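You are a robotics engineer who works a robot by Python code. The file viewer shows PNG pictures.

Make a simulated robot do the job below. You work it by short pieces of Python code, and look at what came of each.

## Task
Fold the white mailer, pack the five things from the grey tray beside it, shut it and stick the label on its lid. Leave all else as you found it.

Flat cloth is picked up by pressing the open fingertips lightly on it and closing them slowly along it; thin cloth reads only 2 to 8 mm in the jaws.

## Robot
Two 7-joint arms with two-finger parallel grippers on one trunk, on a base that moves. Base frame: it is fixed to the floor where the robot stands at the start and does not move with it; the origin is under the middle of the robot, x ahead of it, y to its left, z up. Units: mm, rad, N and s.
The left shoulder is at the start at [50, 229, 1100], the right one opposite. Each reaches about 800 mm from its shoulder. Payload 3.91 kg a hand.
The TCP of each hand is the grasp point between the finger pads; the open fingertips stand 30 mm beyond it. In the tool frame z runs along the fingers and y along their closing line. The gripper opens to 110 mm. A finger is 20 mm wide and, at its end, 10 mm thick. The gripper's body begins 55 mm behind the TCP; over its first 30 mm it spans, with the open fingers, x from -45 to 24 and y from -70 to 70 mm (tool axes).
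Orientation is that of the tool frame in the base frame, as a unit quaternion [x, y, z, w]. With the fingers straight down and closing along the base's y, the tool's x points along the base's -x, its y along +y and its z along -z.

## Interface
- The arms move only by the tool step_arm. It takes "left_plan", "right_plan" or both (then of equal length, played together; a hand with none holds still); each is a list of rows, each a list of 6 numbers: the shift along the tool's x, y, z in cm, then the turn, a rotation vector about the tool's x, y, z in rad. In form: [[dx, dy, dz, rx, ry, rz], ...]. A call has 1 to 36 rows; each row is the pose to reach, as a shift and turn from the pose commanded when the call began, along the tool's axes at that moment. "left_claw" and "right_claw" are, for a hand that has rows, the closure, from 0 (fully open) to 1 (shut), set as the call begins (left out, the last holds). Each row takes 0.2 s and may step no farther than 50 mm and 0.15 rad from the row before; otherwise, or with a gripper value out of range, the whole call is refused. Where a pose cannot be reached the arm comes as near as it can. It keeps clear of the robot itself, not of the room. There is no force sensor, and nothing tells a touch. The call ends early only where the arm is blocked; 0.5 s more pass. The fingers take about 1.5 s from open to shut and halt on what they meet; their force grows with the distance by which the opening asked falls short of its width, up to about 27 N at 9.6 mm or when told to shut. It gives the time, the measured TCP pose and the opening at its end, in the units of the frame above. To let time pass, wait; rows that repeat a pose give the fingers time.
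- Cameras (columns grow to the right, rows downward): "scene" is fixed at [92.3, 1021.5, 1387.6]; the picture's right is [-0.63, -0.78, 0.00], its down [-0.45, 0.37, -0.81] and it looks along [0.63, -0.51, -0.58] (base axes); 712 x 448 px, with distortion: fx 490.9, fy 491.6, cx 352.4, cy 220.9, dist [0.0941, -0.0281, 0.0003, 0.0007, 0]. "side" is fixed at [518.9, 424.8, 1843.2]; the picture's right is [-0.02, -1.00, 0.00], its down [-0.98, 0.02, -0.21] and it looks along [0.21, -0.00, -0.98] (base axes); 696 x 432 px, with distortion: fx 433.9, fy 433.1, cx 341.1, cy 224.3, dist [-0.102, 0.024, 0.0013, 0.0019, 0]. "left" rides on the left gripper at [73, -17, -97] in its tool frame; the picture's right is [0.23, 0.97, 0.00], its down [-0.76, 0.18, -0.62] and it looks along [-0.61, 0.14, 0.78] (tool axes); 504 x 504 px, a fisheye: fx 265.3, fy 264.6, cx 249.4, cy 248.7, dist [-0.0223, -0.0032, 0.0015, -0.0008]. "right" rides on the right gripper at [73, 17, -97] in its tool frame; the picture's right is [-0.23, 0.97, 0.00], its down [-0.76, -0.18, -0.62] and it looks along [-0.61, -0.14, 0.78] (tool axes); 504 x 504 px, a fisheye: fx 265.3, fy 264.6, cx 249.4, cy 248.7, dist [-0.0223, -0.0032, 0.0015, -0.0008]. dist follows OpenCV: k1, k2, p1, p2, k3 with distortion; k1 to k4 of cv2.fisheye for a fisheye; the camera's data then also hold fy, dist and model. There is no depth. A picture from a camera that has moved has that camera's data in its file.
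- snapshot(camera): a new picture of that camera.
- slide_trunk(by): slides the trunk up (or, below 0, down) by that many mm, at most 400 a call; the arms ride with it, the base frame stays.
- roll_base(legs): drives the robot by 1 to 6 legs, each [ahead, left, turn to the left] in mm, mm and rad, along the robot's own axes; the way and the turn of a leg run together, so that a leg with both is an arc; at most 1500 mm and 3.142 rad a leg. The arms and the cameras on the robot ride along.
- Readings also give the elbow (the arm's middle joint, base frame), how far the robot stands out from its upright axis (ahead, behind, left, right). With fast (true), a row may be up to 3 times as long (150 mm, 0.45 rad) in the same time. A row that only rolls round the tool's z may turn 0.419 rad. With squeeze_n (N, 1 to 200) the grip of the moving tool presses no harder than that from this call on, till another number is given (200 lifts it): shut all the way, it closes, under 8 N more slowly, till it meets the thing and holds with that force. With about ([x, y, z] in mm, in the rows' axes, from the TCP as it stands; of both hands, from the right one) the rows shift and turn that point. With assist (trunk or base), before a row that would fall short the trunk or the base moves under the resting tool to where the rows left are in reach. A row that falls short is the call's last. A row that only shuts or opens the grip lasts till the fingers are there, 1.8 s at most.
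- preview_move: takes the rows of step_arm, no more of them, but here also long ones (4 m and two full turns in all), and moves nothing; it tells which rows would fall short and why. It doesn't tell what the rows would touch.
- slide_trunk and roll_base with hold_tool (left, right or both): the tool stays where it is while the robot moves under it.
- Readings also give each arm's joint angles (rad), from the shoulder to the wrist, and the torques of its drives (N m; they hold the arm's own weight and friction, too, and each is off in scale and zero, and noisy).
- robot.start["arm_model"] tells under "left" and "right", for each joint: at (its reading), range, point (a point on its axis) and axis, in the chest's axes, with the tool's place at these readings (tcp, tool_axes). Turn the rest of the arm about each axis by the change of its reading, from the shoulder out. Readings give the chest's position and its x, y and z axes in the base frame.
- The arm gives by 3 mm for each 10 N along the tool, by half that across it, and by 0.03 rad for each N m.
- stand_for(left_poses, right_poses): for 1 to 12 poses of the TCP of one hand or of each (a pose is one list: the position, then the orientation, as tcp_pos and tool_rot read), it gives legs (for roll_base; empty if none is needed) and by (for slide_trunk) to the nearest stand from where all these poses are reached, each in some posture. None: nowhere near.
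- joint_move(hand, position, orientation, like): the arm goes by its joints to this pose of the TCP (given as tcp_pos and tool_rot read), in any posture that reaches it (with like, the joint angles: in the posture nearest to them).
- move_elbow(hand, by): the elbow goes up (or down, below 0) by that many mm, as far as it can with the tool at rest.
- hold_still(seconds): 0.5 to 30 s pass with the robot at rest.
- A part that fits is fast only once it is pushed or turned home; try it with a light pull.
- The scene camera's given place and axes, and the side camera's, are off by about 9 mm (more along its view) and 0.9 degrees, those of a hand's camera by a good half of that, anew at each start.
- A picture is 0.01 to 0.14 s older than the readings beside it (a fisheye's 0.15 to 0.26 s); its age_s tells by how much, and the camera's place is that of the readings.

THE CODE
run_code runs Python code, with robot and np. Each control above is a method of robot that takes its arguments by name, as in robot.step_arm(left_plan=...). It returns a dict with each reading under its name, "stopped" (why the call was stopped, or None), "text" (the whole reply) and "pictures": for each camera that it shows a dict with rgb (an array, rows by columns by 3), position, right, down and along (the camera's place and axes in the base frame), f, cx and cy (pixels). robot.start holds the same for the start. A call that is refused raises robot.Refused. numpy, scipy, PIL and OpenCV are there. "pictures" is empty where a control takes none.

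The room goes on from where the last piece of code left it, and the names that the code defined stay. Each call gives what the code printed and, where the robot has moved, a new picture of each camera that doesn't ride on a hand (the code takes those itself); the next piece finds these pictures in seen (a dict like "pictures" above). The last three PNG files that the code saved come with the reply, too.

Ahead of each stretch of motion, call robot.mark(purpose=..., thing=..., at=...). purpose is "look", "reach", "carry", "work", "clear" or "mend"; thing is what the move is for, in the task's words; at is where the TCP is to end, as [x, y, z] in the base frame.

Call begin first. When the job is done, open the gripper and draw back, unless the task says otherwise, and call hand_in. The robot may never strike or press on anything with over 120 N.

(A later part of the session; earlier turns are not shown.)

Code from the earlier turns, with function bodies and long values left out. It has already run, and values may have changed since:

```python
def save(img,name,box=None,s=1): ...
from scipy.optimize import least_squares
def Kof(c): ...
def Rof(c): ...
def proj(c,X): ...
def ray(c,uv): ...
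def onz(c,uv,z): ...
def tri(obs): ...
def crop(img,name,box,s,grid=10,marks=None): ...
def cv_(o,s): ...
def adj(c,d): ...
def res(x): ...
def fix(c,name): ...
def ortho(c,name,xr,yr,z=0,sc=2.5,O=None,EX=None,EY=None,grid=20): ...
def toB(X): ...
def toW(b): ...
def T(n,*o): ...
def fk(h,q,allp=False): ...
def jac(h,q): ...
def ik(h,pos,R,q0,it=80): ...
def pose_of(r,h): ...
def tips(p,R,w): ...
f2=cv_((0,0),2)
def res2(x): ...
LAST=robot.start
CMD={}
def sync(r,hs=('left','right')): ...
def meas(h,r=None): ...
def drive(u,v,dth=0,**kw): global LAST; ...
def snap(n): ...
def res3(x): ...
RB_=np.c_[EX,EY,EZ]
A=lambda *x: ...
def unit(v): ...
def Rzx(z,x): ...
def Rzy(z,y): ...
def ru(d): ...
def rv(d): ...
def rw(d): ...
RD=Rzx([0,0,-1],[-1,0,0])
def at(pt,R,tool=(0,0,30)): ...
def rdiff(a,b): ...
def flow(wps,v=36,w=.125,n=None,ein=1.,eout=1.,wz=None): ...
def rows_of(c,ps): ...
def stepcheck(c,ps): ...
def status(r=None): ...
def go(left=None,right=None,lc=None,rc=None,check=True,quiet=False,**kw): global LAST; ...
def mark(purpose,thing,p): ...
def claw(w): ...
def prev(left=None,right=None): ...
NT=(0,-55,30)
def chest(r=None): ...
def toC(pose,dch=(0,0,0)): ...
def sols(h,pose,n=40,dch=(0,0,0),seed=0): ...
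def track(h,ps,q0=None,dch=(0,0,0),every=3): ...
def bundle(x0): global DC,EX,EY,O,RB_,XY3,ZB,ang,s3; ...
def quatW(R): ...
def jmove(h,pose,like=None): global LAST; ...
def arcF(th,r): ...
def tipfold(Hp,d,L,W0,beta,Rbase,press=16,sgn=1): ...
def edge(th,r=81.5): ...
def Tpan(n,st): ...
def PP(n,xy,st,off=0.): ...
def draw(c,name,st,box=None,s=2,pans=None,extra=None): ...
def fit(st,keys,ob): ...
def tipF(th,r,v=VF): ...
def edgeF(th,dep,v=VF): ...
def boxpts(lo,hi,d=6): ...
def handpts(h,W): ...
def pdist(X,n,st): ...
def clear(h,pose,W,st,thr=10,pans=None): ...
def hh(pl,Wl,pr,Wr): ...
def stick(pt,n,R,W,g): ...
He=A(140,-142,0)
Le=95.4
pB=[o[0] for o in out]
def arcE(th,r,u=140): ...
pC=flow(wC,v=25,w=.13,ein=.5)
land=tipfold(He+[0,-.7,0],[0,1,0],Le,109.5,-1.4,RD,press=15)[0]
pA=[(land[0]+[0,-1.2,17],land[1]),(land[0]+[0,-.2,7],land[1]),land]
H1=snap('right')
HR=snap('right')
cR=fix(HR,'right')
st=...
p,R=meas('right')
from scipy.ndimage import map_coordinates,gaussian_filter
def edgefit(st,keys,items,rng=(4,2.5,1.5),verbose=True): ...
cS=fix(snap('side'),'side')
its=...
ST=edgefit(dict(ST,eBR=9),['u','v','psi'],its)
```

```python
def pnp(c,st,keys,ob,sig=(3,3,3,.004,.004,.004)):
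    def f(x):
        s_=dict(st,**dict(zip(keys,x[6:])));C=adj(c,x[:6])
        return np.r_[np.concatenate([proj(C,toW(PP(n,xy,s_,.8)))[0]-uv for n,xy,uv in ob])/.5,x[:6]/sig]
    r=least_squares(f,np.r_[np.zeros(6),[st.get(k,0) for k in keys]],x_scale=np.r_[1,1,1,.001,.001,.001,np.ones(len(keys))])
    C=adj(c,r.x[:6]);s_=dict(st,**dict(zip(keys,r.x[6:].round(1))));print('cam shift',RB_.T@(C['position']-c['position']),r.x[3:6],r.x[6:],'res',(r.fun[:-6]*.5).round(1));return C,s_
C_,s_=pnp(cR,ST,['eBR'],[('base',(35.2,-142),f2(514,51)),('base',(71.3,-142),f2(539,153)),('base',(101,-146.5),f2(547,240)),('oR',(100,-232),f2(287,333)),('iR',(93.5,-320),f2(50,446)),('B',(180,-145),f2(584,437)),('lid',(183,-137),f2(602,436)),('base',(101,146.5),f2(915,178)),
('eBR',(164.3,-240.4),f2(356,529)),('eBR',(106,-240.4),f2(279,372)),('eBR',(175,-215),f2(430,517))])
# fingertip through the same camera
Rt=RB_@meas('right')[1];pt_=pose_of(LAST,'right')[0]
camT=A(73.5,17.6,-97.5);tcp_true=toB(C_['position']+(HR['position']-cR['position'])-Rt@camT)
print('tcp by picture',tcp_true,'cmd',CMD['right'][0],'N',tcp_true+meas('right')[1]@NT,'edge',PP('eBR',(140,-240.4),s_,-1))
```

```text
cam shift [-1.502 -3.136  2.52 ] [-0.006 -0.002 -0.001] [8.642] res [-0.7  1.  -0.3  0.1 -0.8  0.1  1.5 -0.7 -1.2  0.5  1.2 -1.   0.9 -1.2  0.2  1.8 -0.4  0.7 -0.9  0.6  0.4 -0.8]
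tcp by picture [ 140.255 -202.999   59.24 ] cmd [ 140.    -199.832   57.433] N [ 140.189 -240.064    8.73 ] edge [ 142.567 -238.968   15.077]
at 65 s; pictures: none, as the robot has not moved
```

```python
ST=dict(ST,v=1.9,u=1.0)
VH=-142.1
def scoop(th,lam,d,r=94.0,u=141): t=np.radians(th);return at([u,VH-r*np.cos(t),1.2+r*np.sin(t)],ru(lam)@RD,(0,-55,30-d))
print(scoop(8,25,8)[0]+scoop(8,25,8)[1]@NT)
pD=[scoop(7.5,25,8,96),scoop(7.8,25,8,93.6),scoop(11,25,8,93.4),scoop(17,25,8.5,93.6)]
pD+=flow([pD[-1],scoop(27,25,10),scoop(41,21,15),scoop(56,15,22),scoop(72,7,27),scoop(89,0,30)],v=22,ein=0)
fin=at([141.5,VH,65],RD);print(pD[-1][0],fin[0])
pE=[(pD[-1][0]+(fin[0]-pD[-1][0])*t,RD) for t in(.1,.27,.46,.65,.82,.95,1,1)]
if prev(None,pD+pE):
    mark('work','white mailer back right ear',pD[-1][0]);go(right=pD,check=False)
    H1=snap('right');save(H1['rgb'],'b.png',None,1.5)
```

```text
[ 141.    -231.804    7.032]
[141.    -88.741  95.186] [ 141.5 -142.1   95. ]
right 18 rows; step [21.322  0.113] | every row is in reach
left tcp [-9.4 74.  34.8] err [ 0.6 -1.   6.8] rot err [-0.    -0.004  0.002] w 110.0 q [ 1.42  0.48 -1.69  1.71  1.41 -1.41  1.26] elb [-117.  347.  273.]
right tcp [139.  -89.   95.2] err [-2.  -0.3  0. ] rot err [-0.002 -0.004 -0.002] w 110.1 q [ 1.64  0.18 -1.85  0.94 -1.36  1.39 -2.41] elb [ -96. -271.  335.]
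t 67.2 stopped None chest [-452.   -1.  320.]
at 67 s; pictures: scene, side, b.png
```

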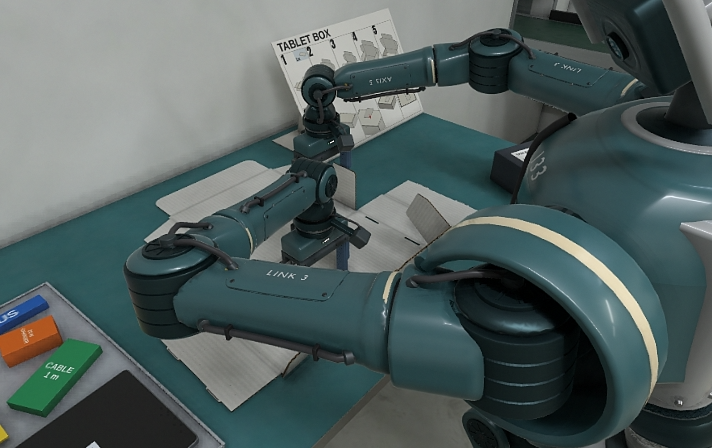

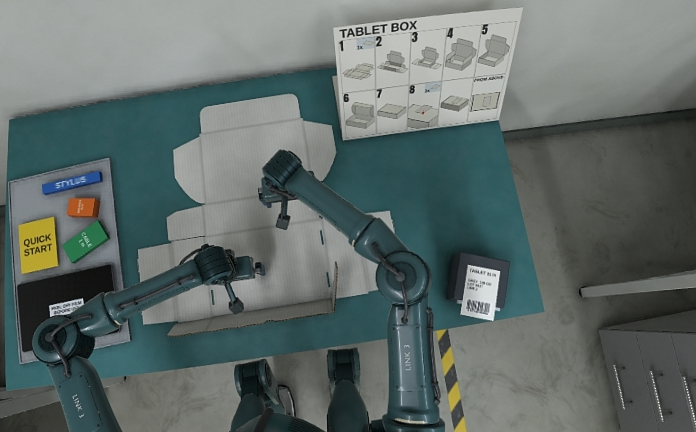

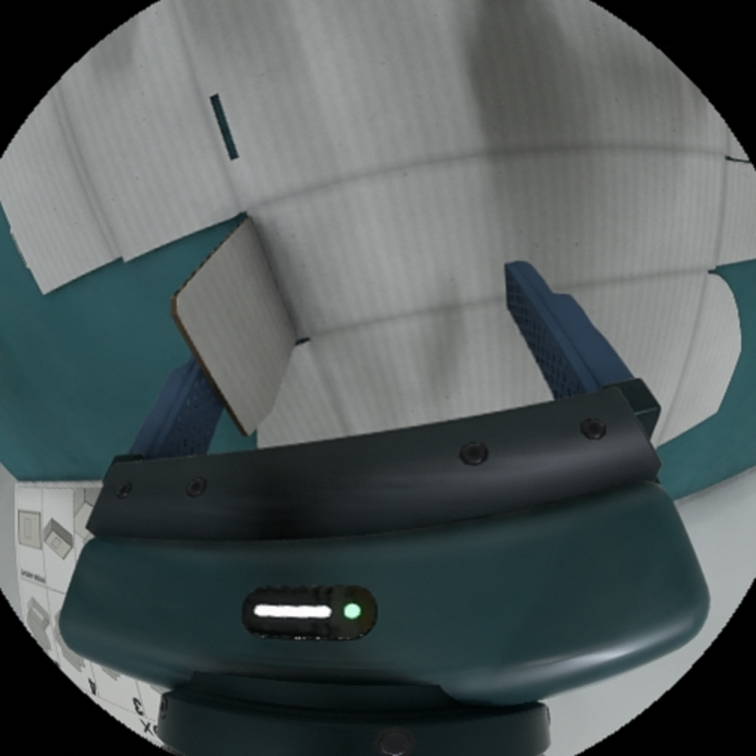

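```python
def raiseB(th):
    t=np.radians(61.7+th);return at([101+85.4*np.cos(t),VH-.8*th/90,1.8+85.4*np.sin(t)],RD,(0,0,18))
pF=flow([fin]+[raiseB(t) for t in range(10,91,10)],v=12,ein=1.5,eout=1.5)
if prev(None,pE+pF):
    mark('reach','white mailer back right ear',fin[0]);go(right=pE,rc=1,squeeze_n=10,check=False)
    mark('work','white mailer back wall',pF[-1][0]);go(right=pF,check=False)
    HR=snap('right');cR=fix(HR,'right');draw(cR,'a.png',dict(ST,eBR=90,B=90))
    draw(fix(snap('scene'),'scene'),'b.png',dict(ST,eBR=90,B=90),(130,0,520,420),3)
```

```text
right 21 rows; step [12.143  0.   ] | every row is in reach
left tcp [-9.4 74.  34.8] err [ 0.6 -1.   6.8] rot err [-0.    -0.004  0.002] w 110.0 q [ 1.42  0.48 -1.69  1.71  1.41 -1.41  1.26] elb [-117.  347.  273.]
right tcp [ 141.5 -141.4   95. ] err [-0.   0.7  0. ] rot err [-0.004  0.    -0.002] w 80.4 q [ 1.64  0.31 -1.86  1.02 -1.37  1.39 -2.47] elb [ -99. -308.  337.]
t 69.3 stopped None chest [-452.   -1.  320.]
left tcp [-9.4 73.9 34.8] err [ 0.6 -1.1  6.8] rot err [-0.    -0.004  0.002] w 110.0 q [ 1.42  0.47 -1.69  1.71  1.41 -1.41  1.26] elb [-117.  347.  273.]
right tcp [  24.5 -143.6   58.2] err [-1.3 -0.7 -2.1] rot err [0.002 0.004 0.004] w 30.3 q [ 1.68  0.56 -1.94  1.65 -1.5   1.26 -2.09] elb [-126. -382.  341.]
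t 72.8 stopped None chest [-452.   -2.  320.]
at 74 s; pictures: scene, side, a.png, b.png
```

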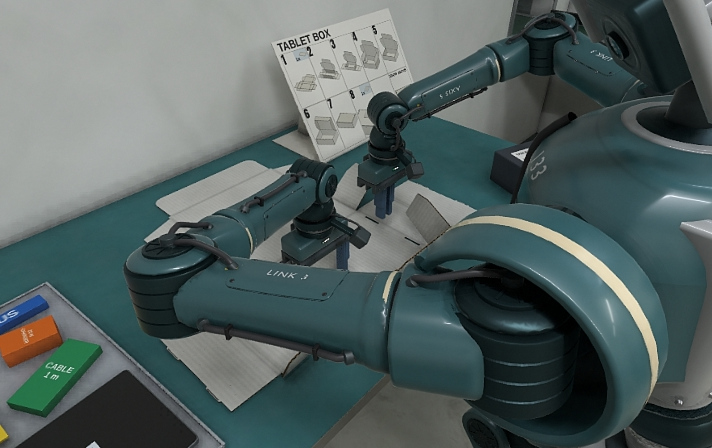

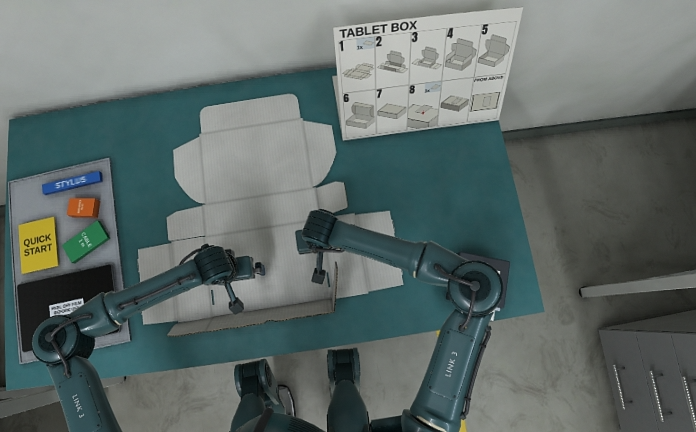

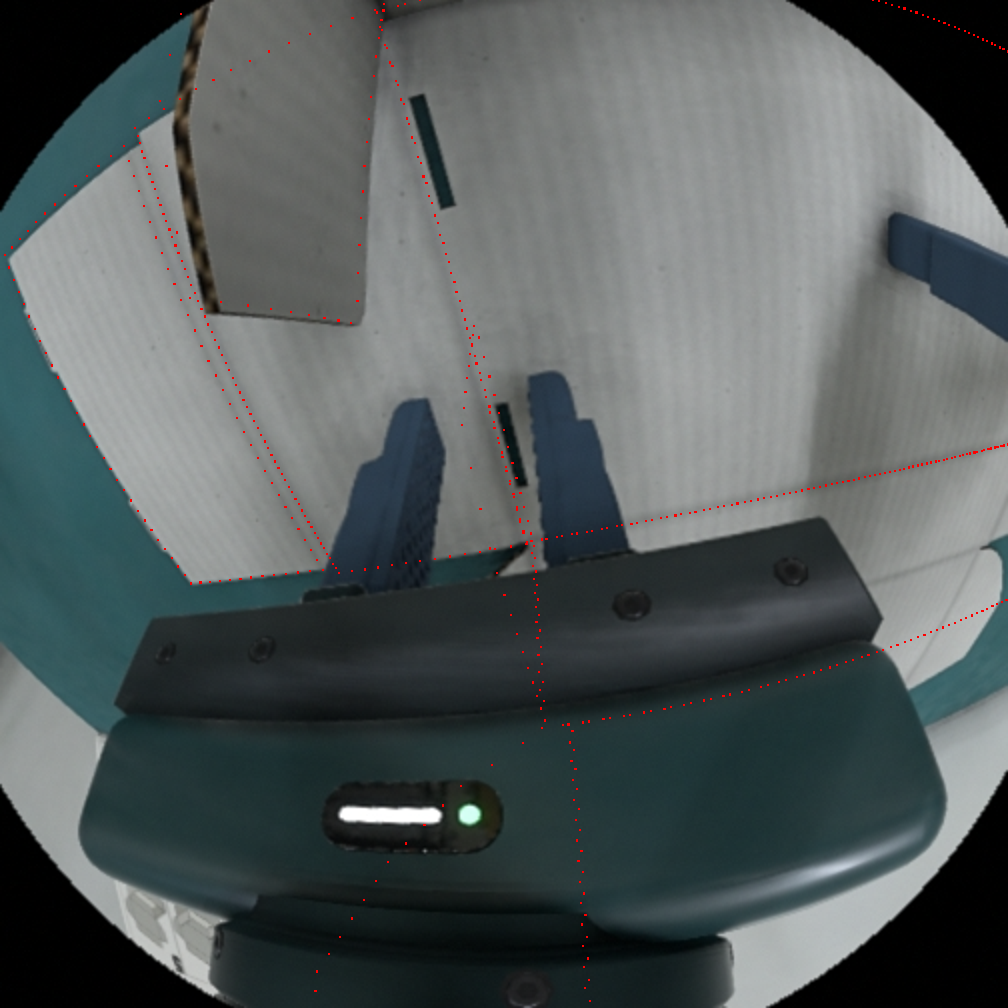

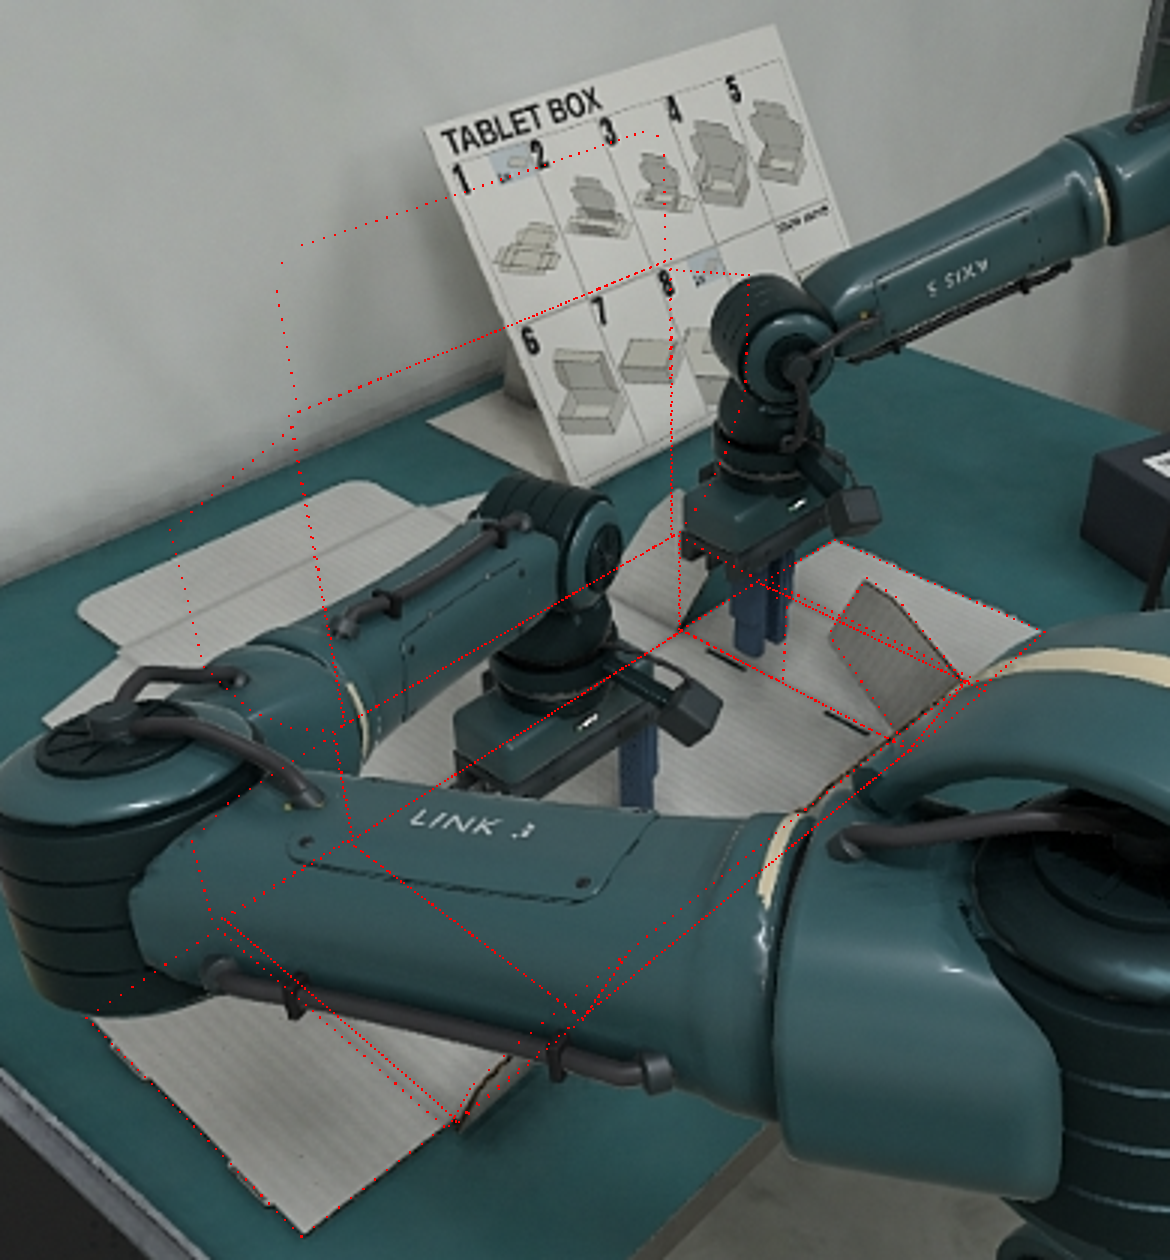

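```python
cS=fix(snap('side'),'side');cC=fix(snap('scene'),'scene')
STs=dict(ST,v=-.45,u=.94)
s_=fit(dict(STs,eBR=48),['eBR'],[(cC,'eBR',(106,-240.4),(130+(690)/3,500/3))]) if False else None
draw(cS,'a.png',dict(STs,eBR=48),(290,160,400,260),10);draw(cC,'b.png',dict(STs,eBR=48),(310,140,420,250),9)
print(robot.snapshot(camera='right').get('right_width'))
```

```text
None
at 74 s; pictures: a.png, b.png
```

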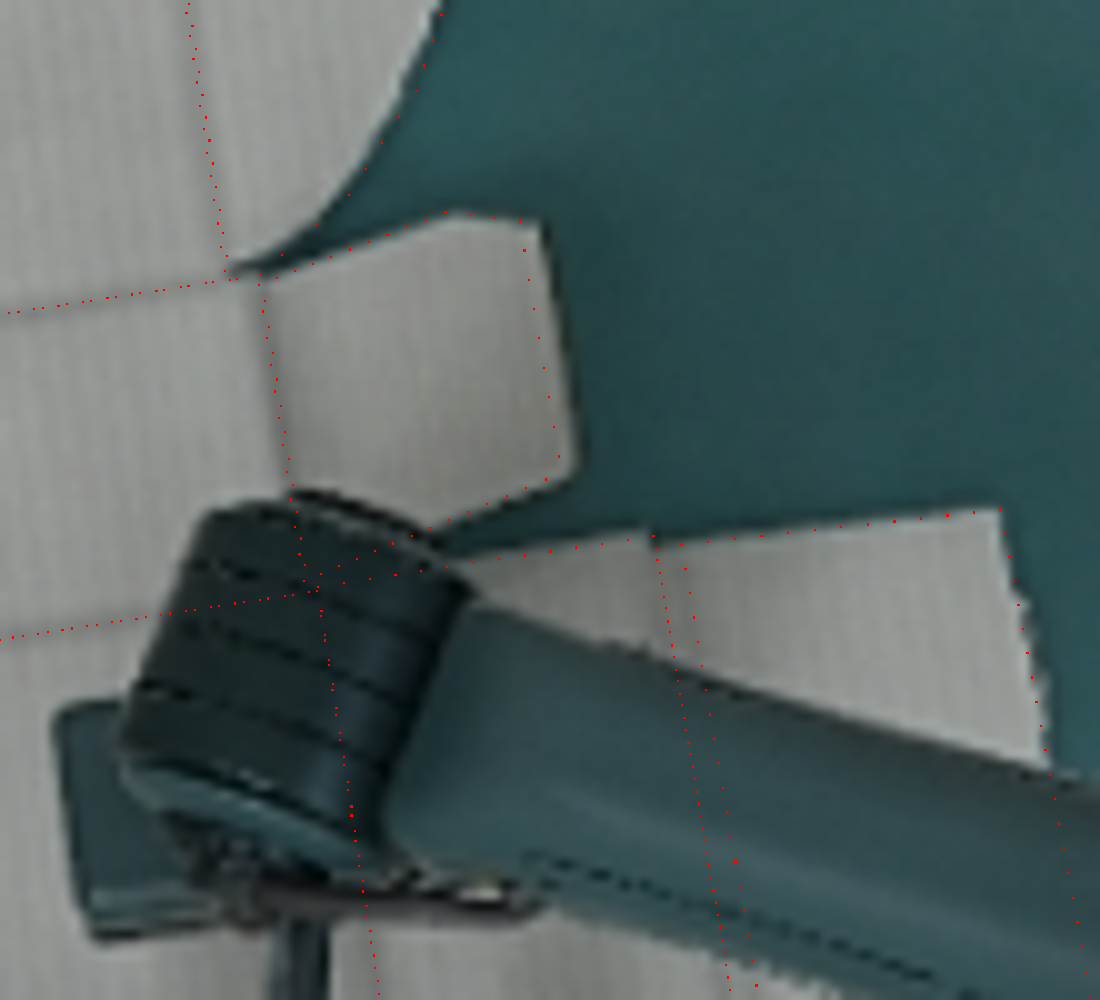

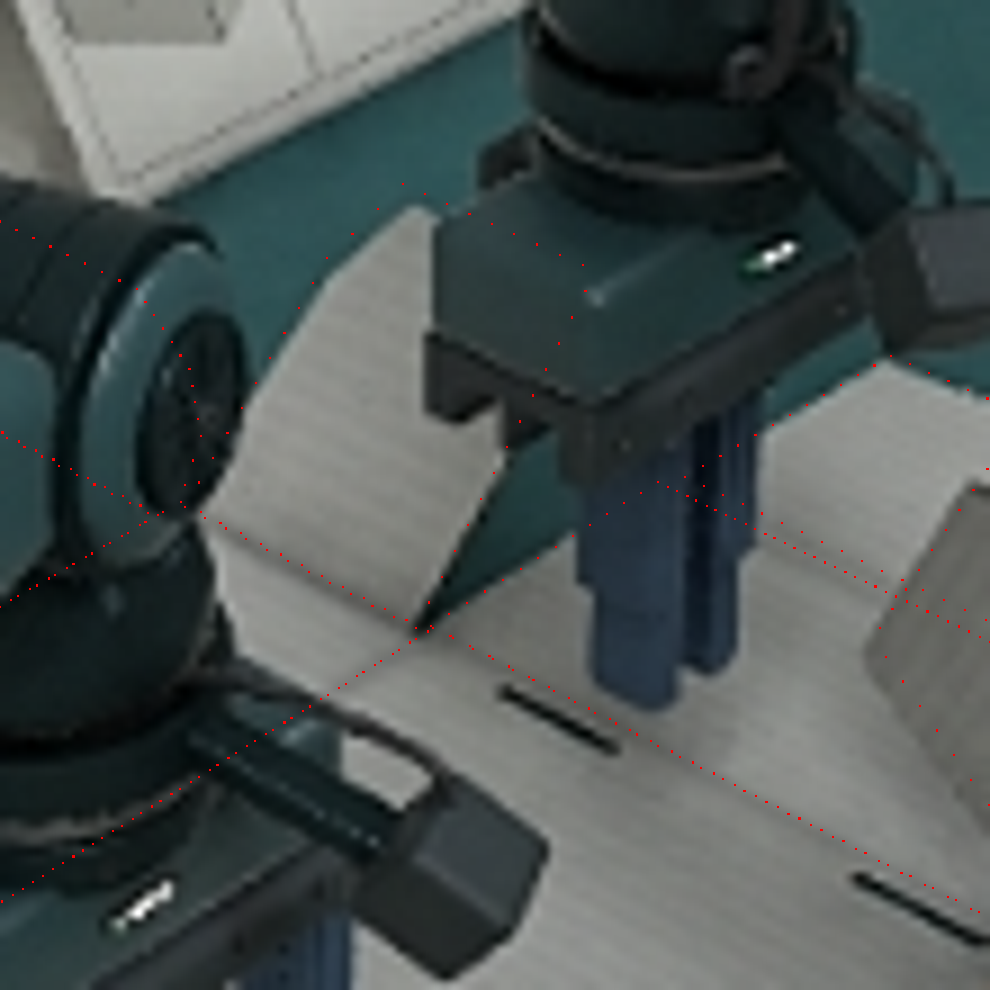

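```python
def scoop2(th,lam,d,r,W,u=141.5): t=np.radians(th);return at([u,VH-r*np.cos(t),1.2+r*np.sin(t)],ru(lam)@RD,(0,-W/2,30-d))
a0=scoop2(43,18,16,102,24,u=88);a1=scoop2(43,18,16,101,24,u=132)
p1=flow([CMD['right'],(a0[0]+[-38,18,-8],ru(10)@RD),a0,a1,scoop2(47,17,17,95,24),scoop2(60,11,23,94,24),scoop2(75,5,28,94,24),scoop2(85,0,30,94.3,24)],v=25)
for ps in p1: print(clear('right',ps,24,dict(ST,eBR=44.5),thr=3,pans=['eFR','eBR']),end='|')
p2=[((p1[-1][0]+fin[0])/2,RD),fin]
if prev(None,p1+p2):
    mark('mend','white mailer back right ear',fin[0]);go(right=p1,rc=claw(24),squeeze_n=200,check=False,quiet=True)
    go(right=p2,rc=claw(7),check=False)
    go(right=[fin],rc=1,squeeze_n=10,check=False)
    HR=snap('right');cR=fix(HR,'right');draw(cR,'a.png',dict(ST,eBR=90))
```

```text
|||||||f-:eBR -1||||right 13 rows; step [22.788  0.107] | every row is in reach
left tcp [-9.4 73.9 34.8] err [ 0.6 -1.1  6.8] rot err [-0.    -0.004  0.002] w 110.0 q [ 1.42  0.47 -1.69  1.71  1.41 -1.4   1.26] elb [-117.  349.  273.]
right tcp [ 140.4 -142.2   94.4] err [-1.1 -0.1 -0.6] rot err [-0.002  0.    -0.006] w 6.9 q [ 1.65  0.31 -1.88  1.02 -1.36  1.37 -2.47] elb [-104. -311.  338.]
t 77.7 stopped None chest [-452.   -3.  323.]
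left tcp [-9.4 73.9 34.8] err [ 0.6 -1.1  6.8] rot err [-0.    -0.004  0.002] w 110.0 q [ 1.42  0.47 -1.69  1.71  1.41 -1.4   1.26] elb [-117.  349.  273.]
right tcp [ 139.9 -142.1   94.2] err [-1.6 -0.  -0.8] rot err [-0.002 -0.002  0.   ] w 2.8 q [ 1.65  0.32 -1.88  1.03 -1.36  1.37 -2.47] elb [-102. -309.  339.]
t 78.3 stopped None chest [-452.   -3.  323.]
at 78 s; pictures: scene, side, a.png
```

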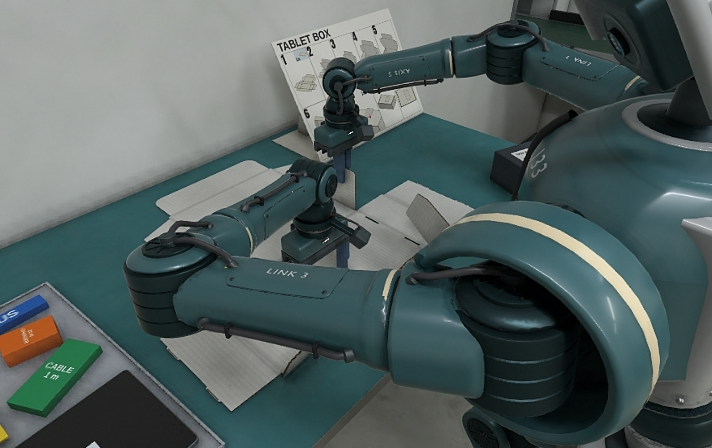

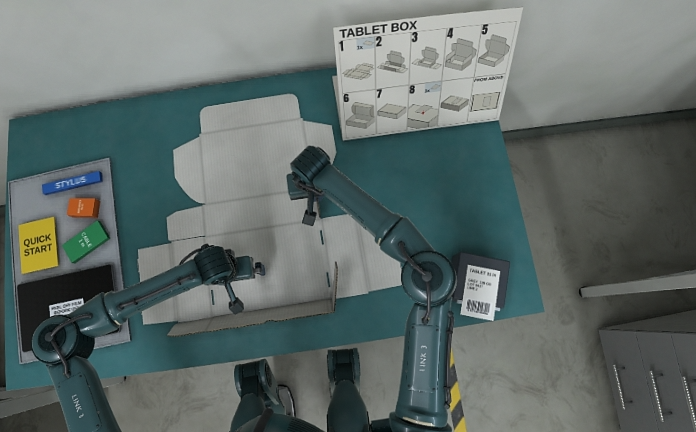

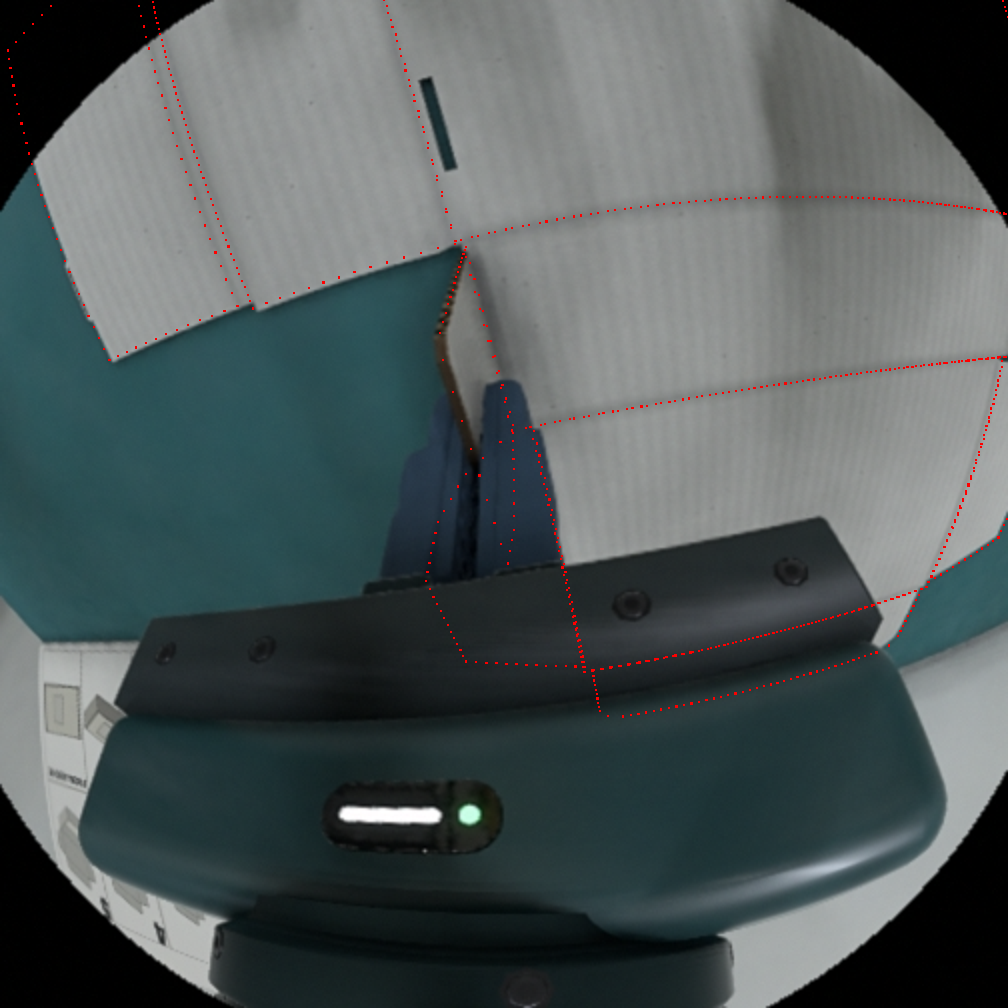

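```python
mark('work','white mailer back wall',pF[-1][0]);go(right=pF)
HR=snap('right');cR=fix(HR,'right');draw(cR,'a.png',dict(ST,eBR=90,B=90))
draw(fix(snap('scene'),'scene'),'b.png',dict(STs,eBR=90,B=90),(130,0,520,420),3)
```

```text
right 13 rows; step [12.143  0.   ] | every row is in reach
left tcp [-9.8 73.6 33.7] err [ 0.2 -1.4  5.7] rot err [-0.    -0.002 -0.012] w 109.9 q [ 1.42  0.47 -1.69  1.71  1.41 -1.4   1.25] elb [-119.  351.  277.]
right tcp [  26.7 -143.2   64.6] err [ 0.9 -0.3  4.3] rot err [-0.003 -0.012 -0.01 ] w 3.1 q [ 1.71  0.56 -1.97  1.66 -1.49  1.24 -2.07] elb [-131. -381.  350.]
t 81.3 stopped None chest [-452.   -2.  322.]
at 81 s; pictures: scene, side, a.png, b.png
```

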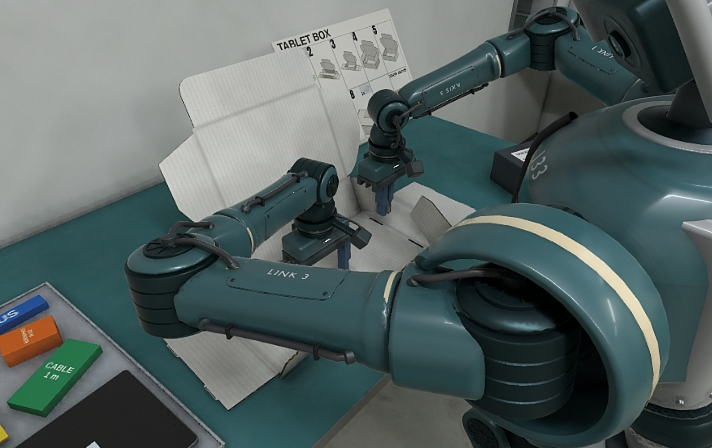

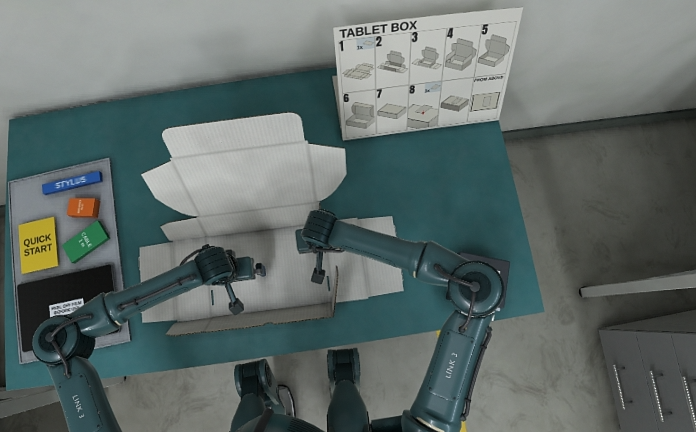

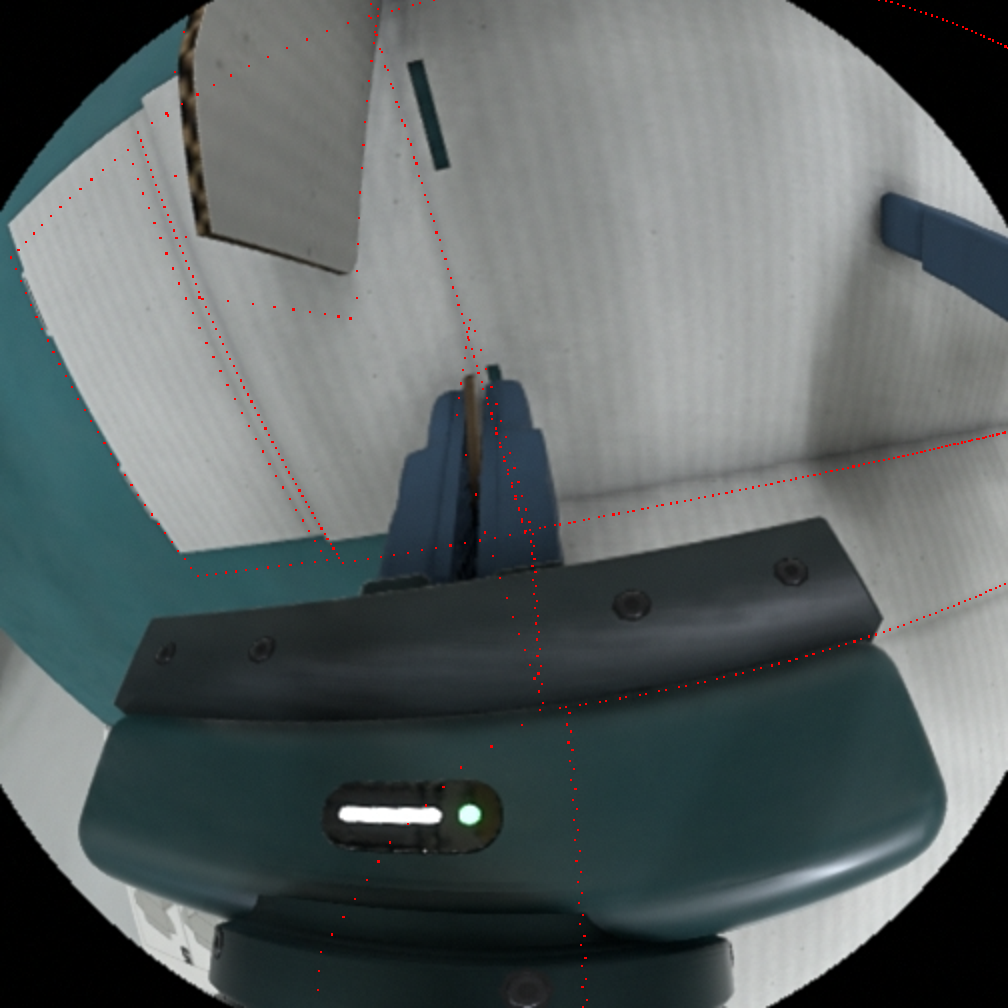

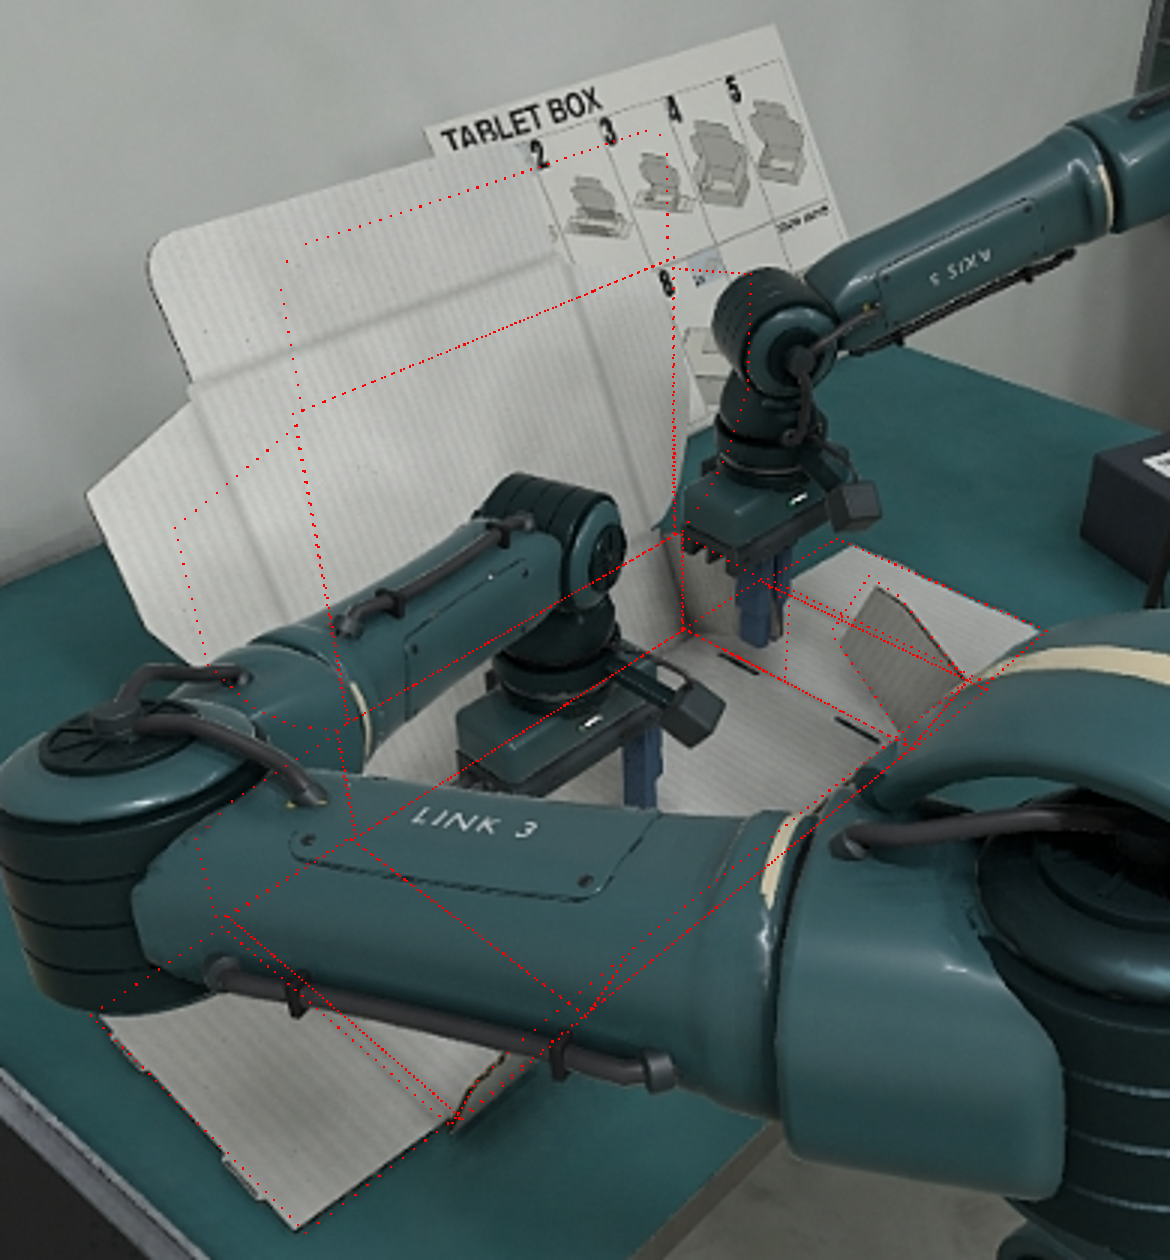

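```python
cS=fix(snap('side'),'side');cC=fix(snap('scene'),'scene')
its=[(cS,'iL',(0,320),(30,320)),(cS,'iL',(-96.5,240),(-93.3,320)),(cS,'iL',(96.5,240),(93.3,320)),(cS,'iR',(-96.5,-240),(-93.3,-320)),(cS,'iR',(-80,-320),(-30,-320)),(cS,'iR',(96.5,-250),(93.3,-320)),(cS,'oR',(-100,-160),(-100,-230))]
STs=edgefit(dict(STs,psi=-1.6,u=-2),['u','v','psi'],its)
g=cv_((130,0),3)
STs=fit(dict(STs,B=72,lid=-5,eBR=90),['B','lid','tuck','dL'],[(cC,'lid',(376.5,138),g(189,384)),(cC,'dL',(344.4,211.3),g(86,497)),(cC,'dL',(264,211.3),g(150,628)),(cC,'lid',(376.5,-138),g(566,252)),(cS,'dL',(344.4,211.3),(141,175)),(cS,'dR',(344.4,-211.3),(345,148)),(cS,'eBL',(164.3,240.4),(160,227))])
draw(cS,'a.png',STs,(125,85,415,365),4.5);draw(cC,'b.png',STs,(130,0,520,420),3)
```

```text
{'u': -3.81, 'v': -1.53, 'psi': -1.35} n 48 med 0.19
{'B': 68.9, 'lid': -3.6, 'tuck': 0.1, 'dL': -0.1} res 2.7
at 81 s; pictures: a.png, b.png
```

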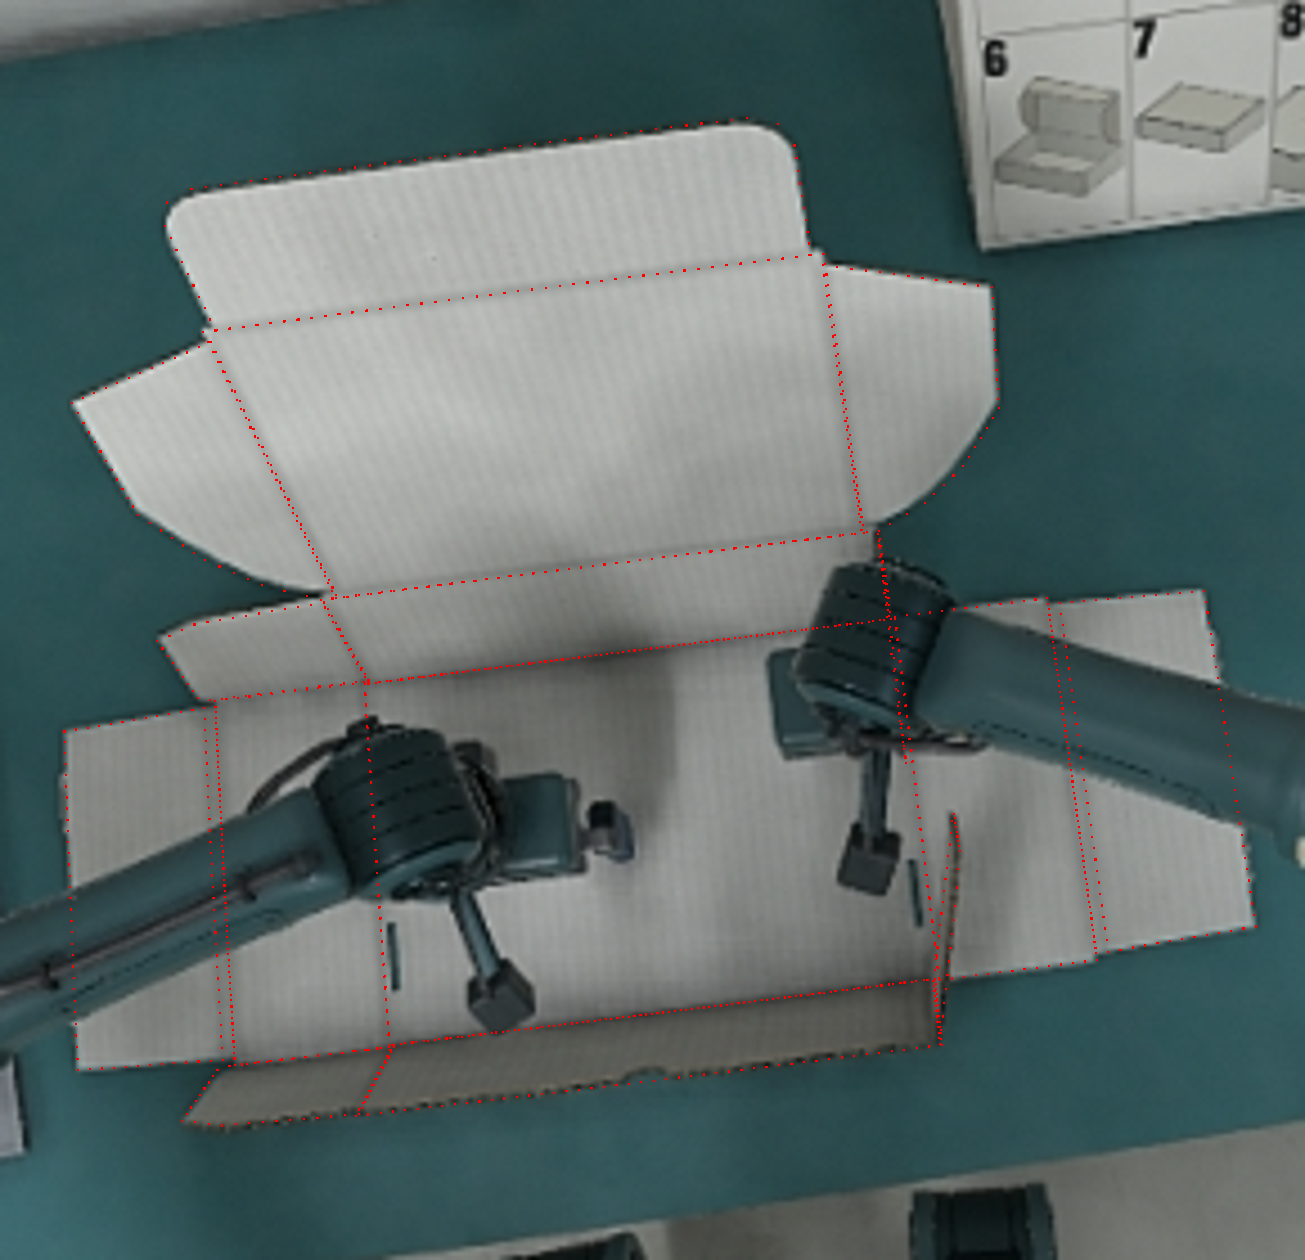

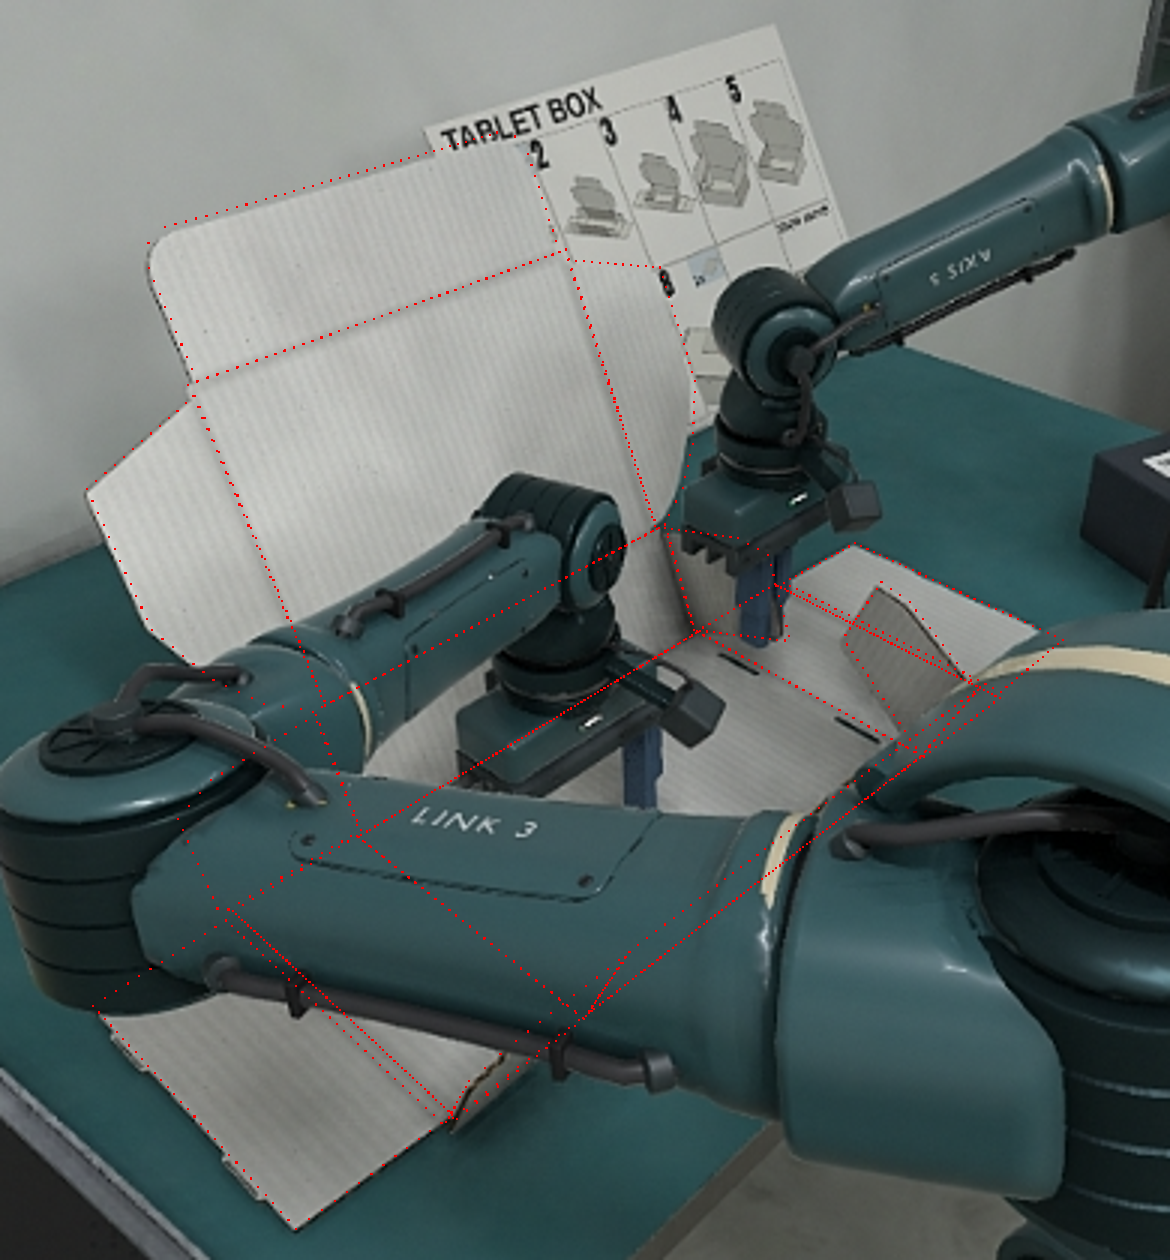

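```python
p=flow([CMD['right'],at([20,-143.3,14],RD),at([15,-143.6,-3],RD)],v=10)
mark('work','white mailer back wall',p[-1][0]);go(right=p)
HR=snap('right');cR=fix(HR,'right');save(HR['rgb'],'c.png',None,2)
cS=fix(snap('side'),'side');cC=fix(snap('scene'),'scene')
its=[(cS,'iL',(0,320),(30,320)),(cS,'iL',(-96.5,240),(-93.3,320)),(cS,'iL',(96.5,240),(93.3,320)),(cS,'iR',(-96.5,-240),(-93.3,-320)),(cS,'iR',(-80,-320),(-30,-320)),(cS,'iR',(96.5,-250),(93.3,-320)),(cS,'oR',(-100,-160),(-100,-230))]
STs=edgefit(dict(STs,B=88,lid=-2),['u','v','psi'],its)
draw(cS,'a.png',STs,(125,85,415,365),4.5);draw(cC,'b.png',STs,(130,0,520,420),3)
```

```text
right 5 rows; step [9.057 0.   ] | every row is in reach
left tcp [-9.8 73.7 33.7] err [ 0.2 -1.3  5.7] rot err [-0.    -0.004 -0.012] w 109.9 q [ 1.42  0.47 -1.69  1.71  1.41 -1.4   1.25] elb [-117.  346.  275.]
right tcp [  12.4 -141.9   34.5] err [-2.6  1.7  7.5] rot err [-0.003 -0.01  -0.01 ] w 3.5 q [ 1.66  0.56 -2.    1.69 -1.55  1.18 -2.03] elb [-131. -381.  334.]
t 82.5 stopped None chest [-452.   -2.  322.]
{'u': -3.83, 'v': -1.6, 'psi': -1.35} n 47 med 0.2
at 83 s; pictures: scene, side, c.png, a.png, b.png
```

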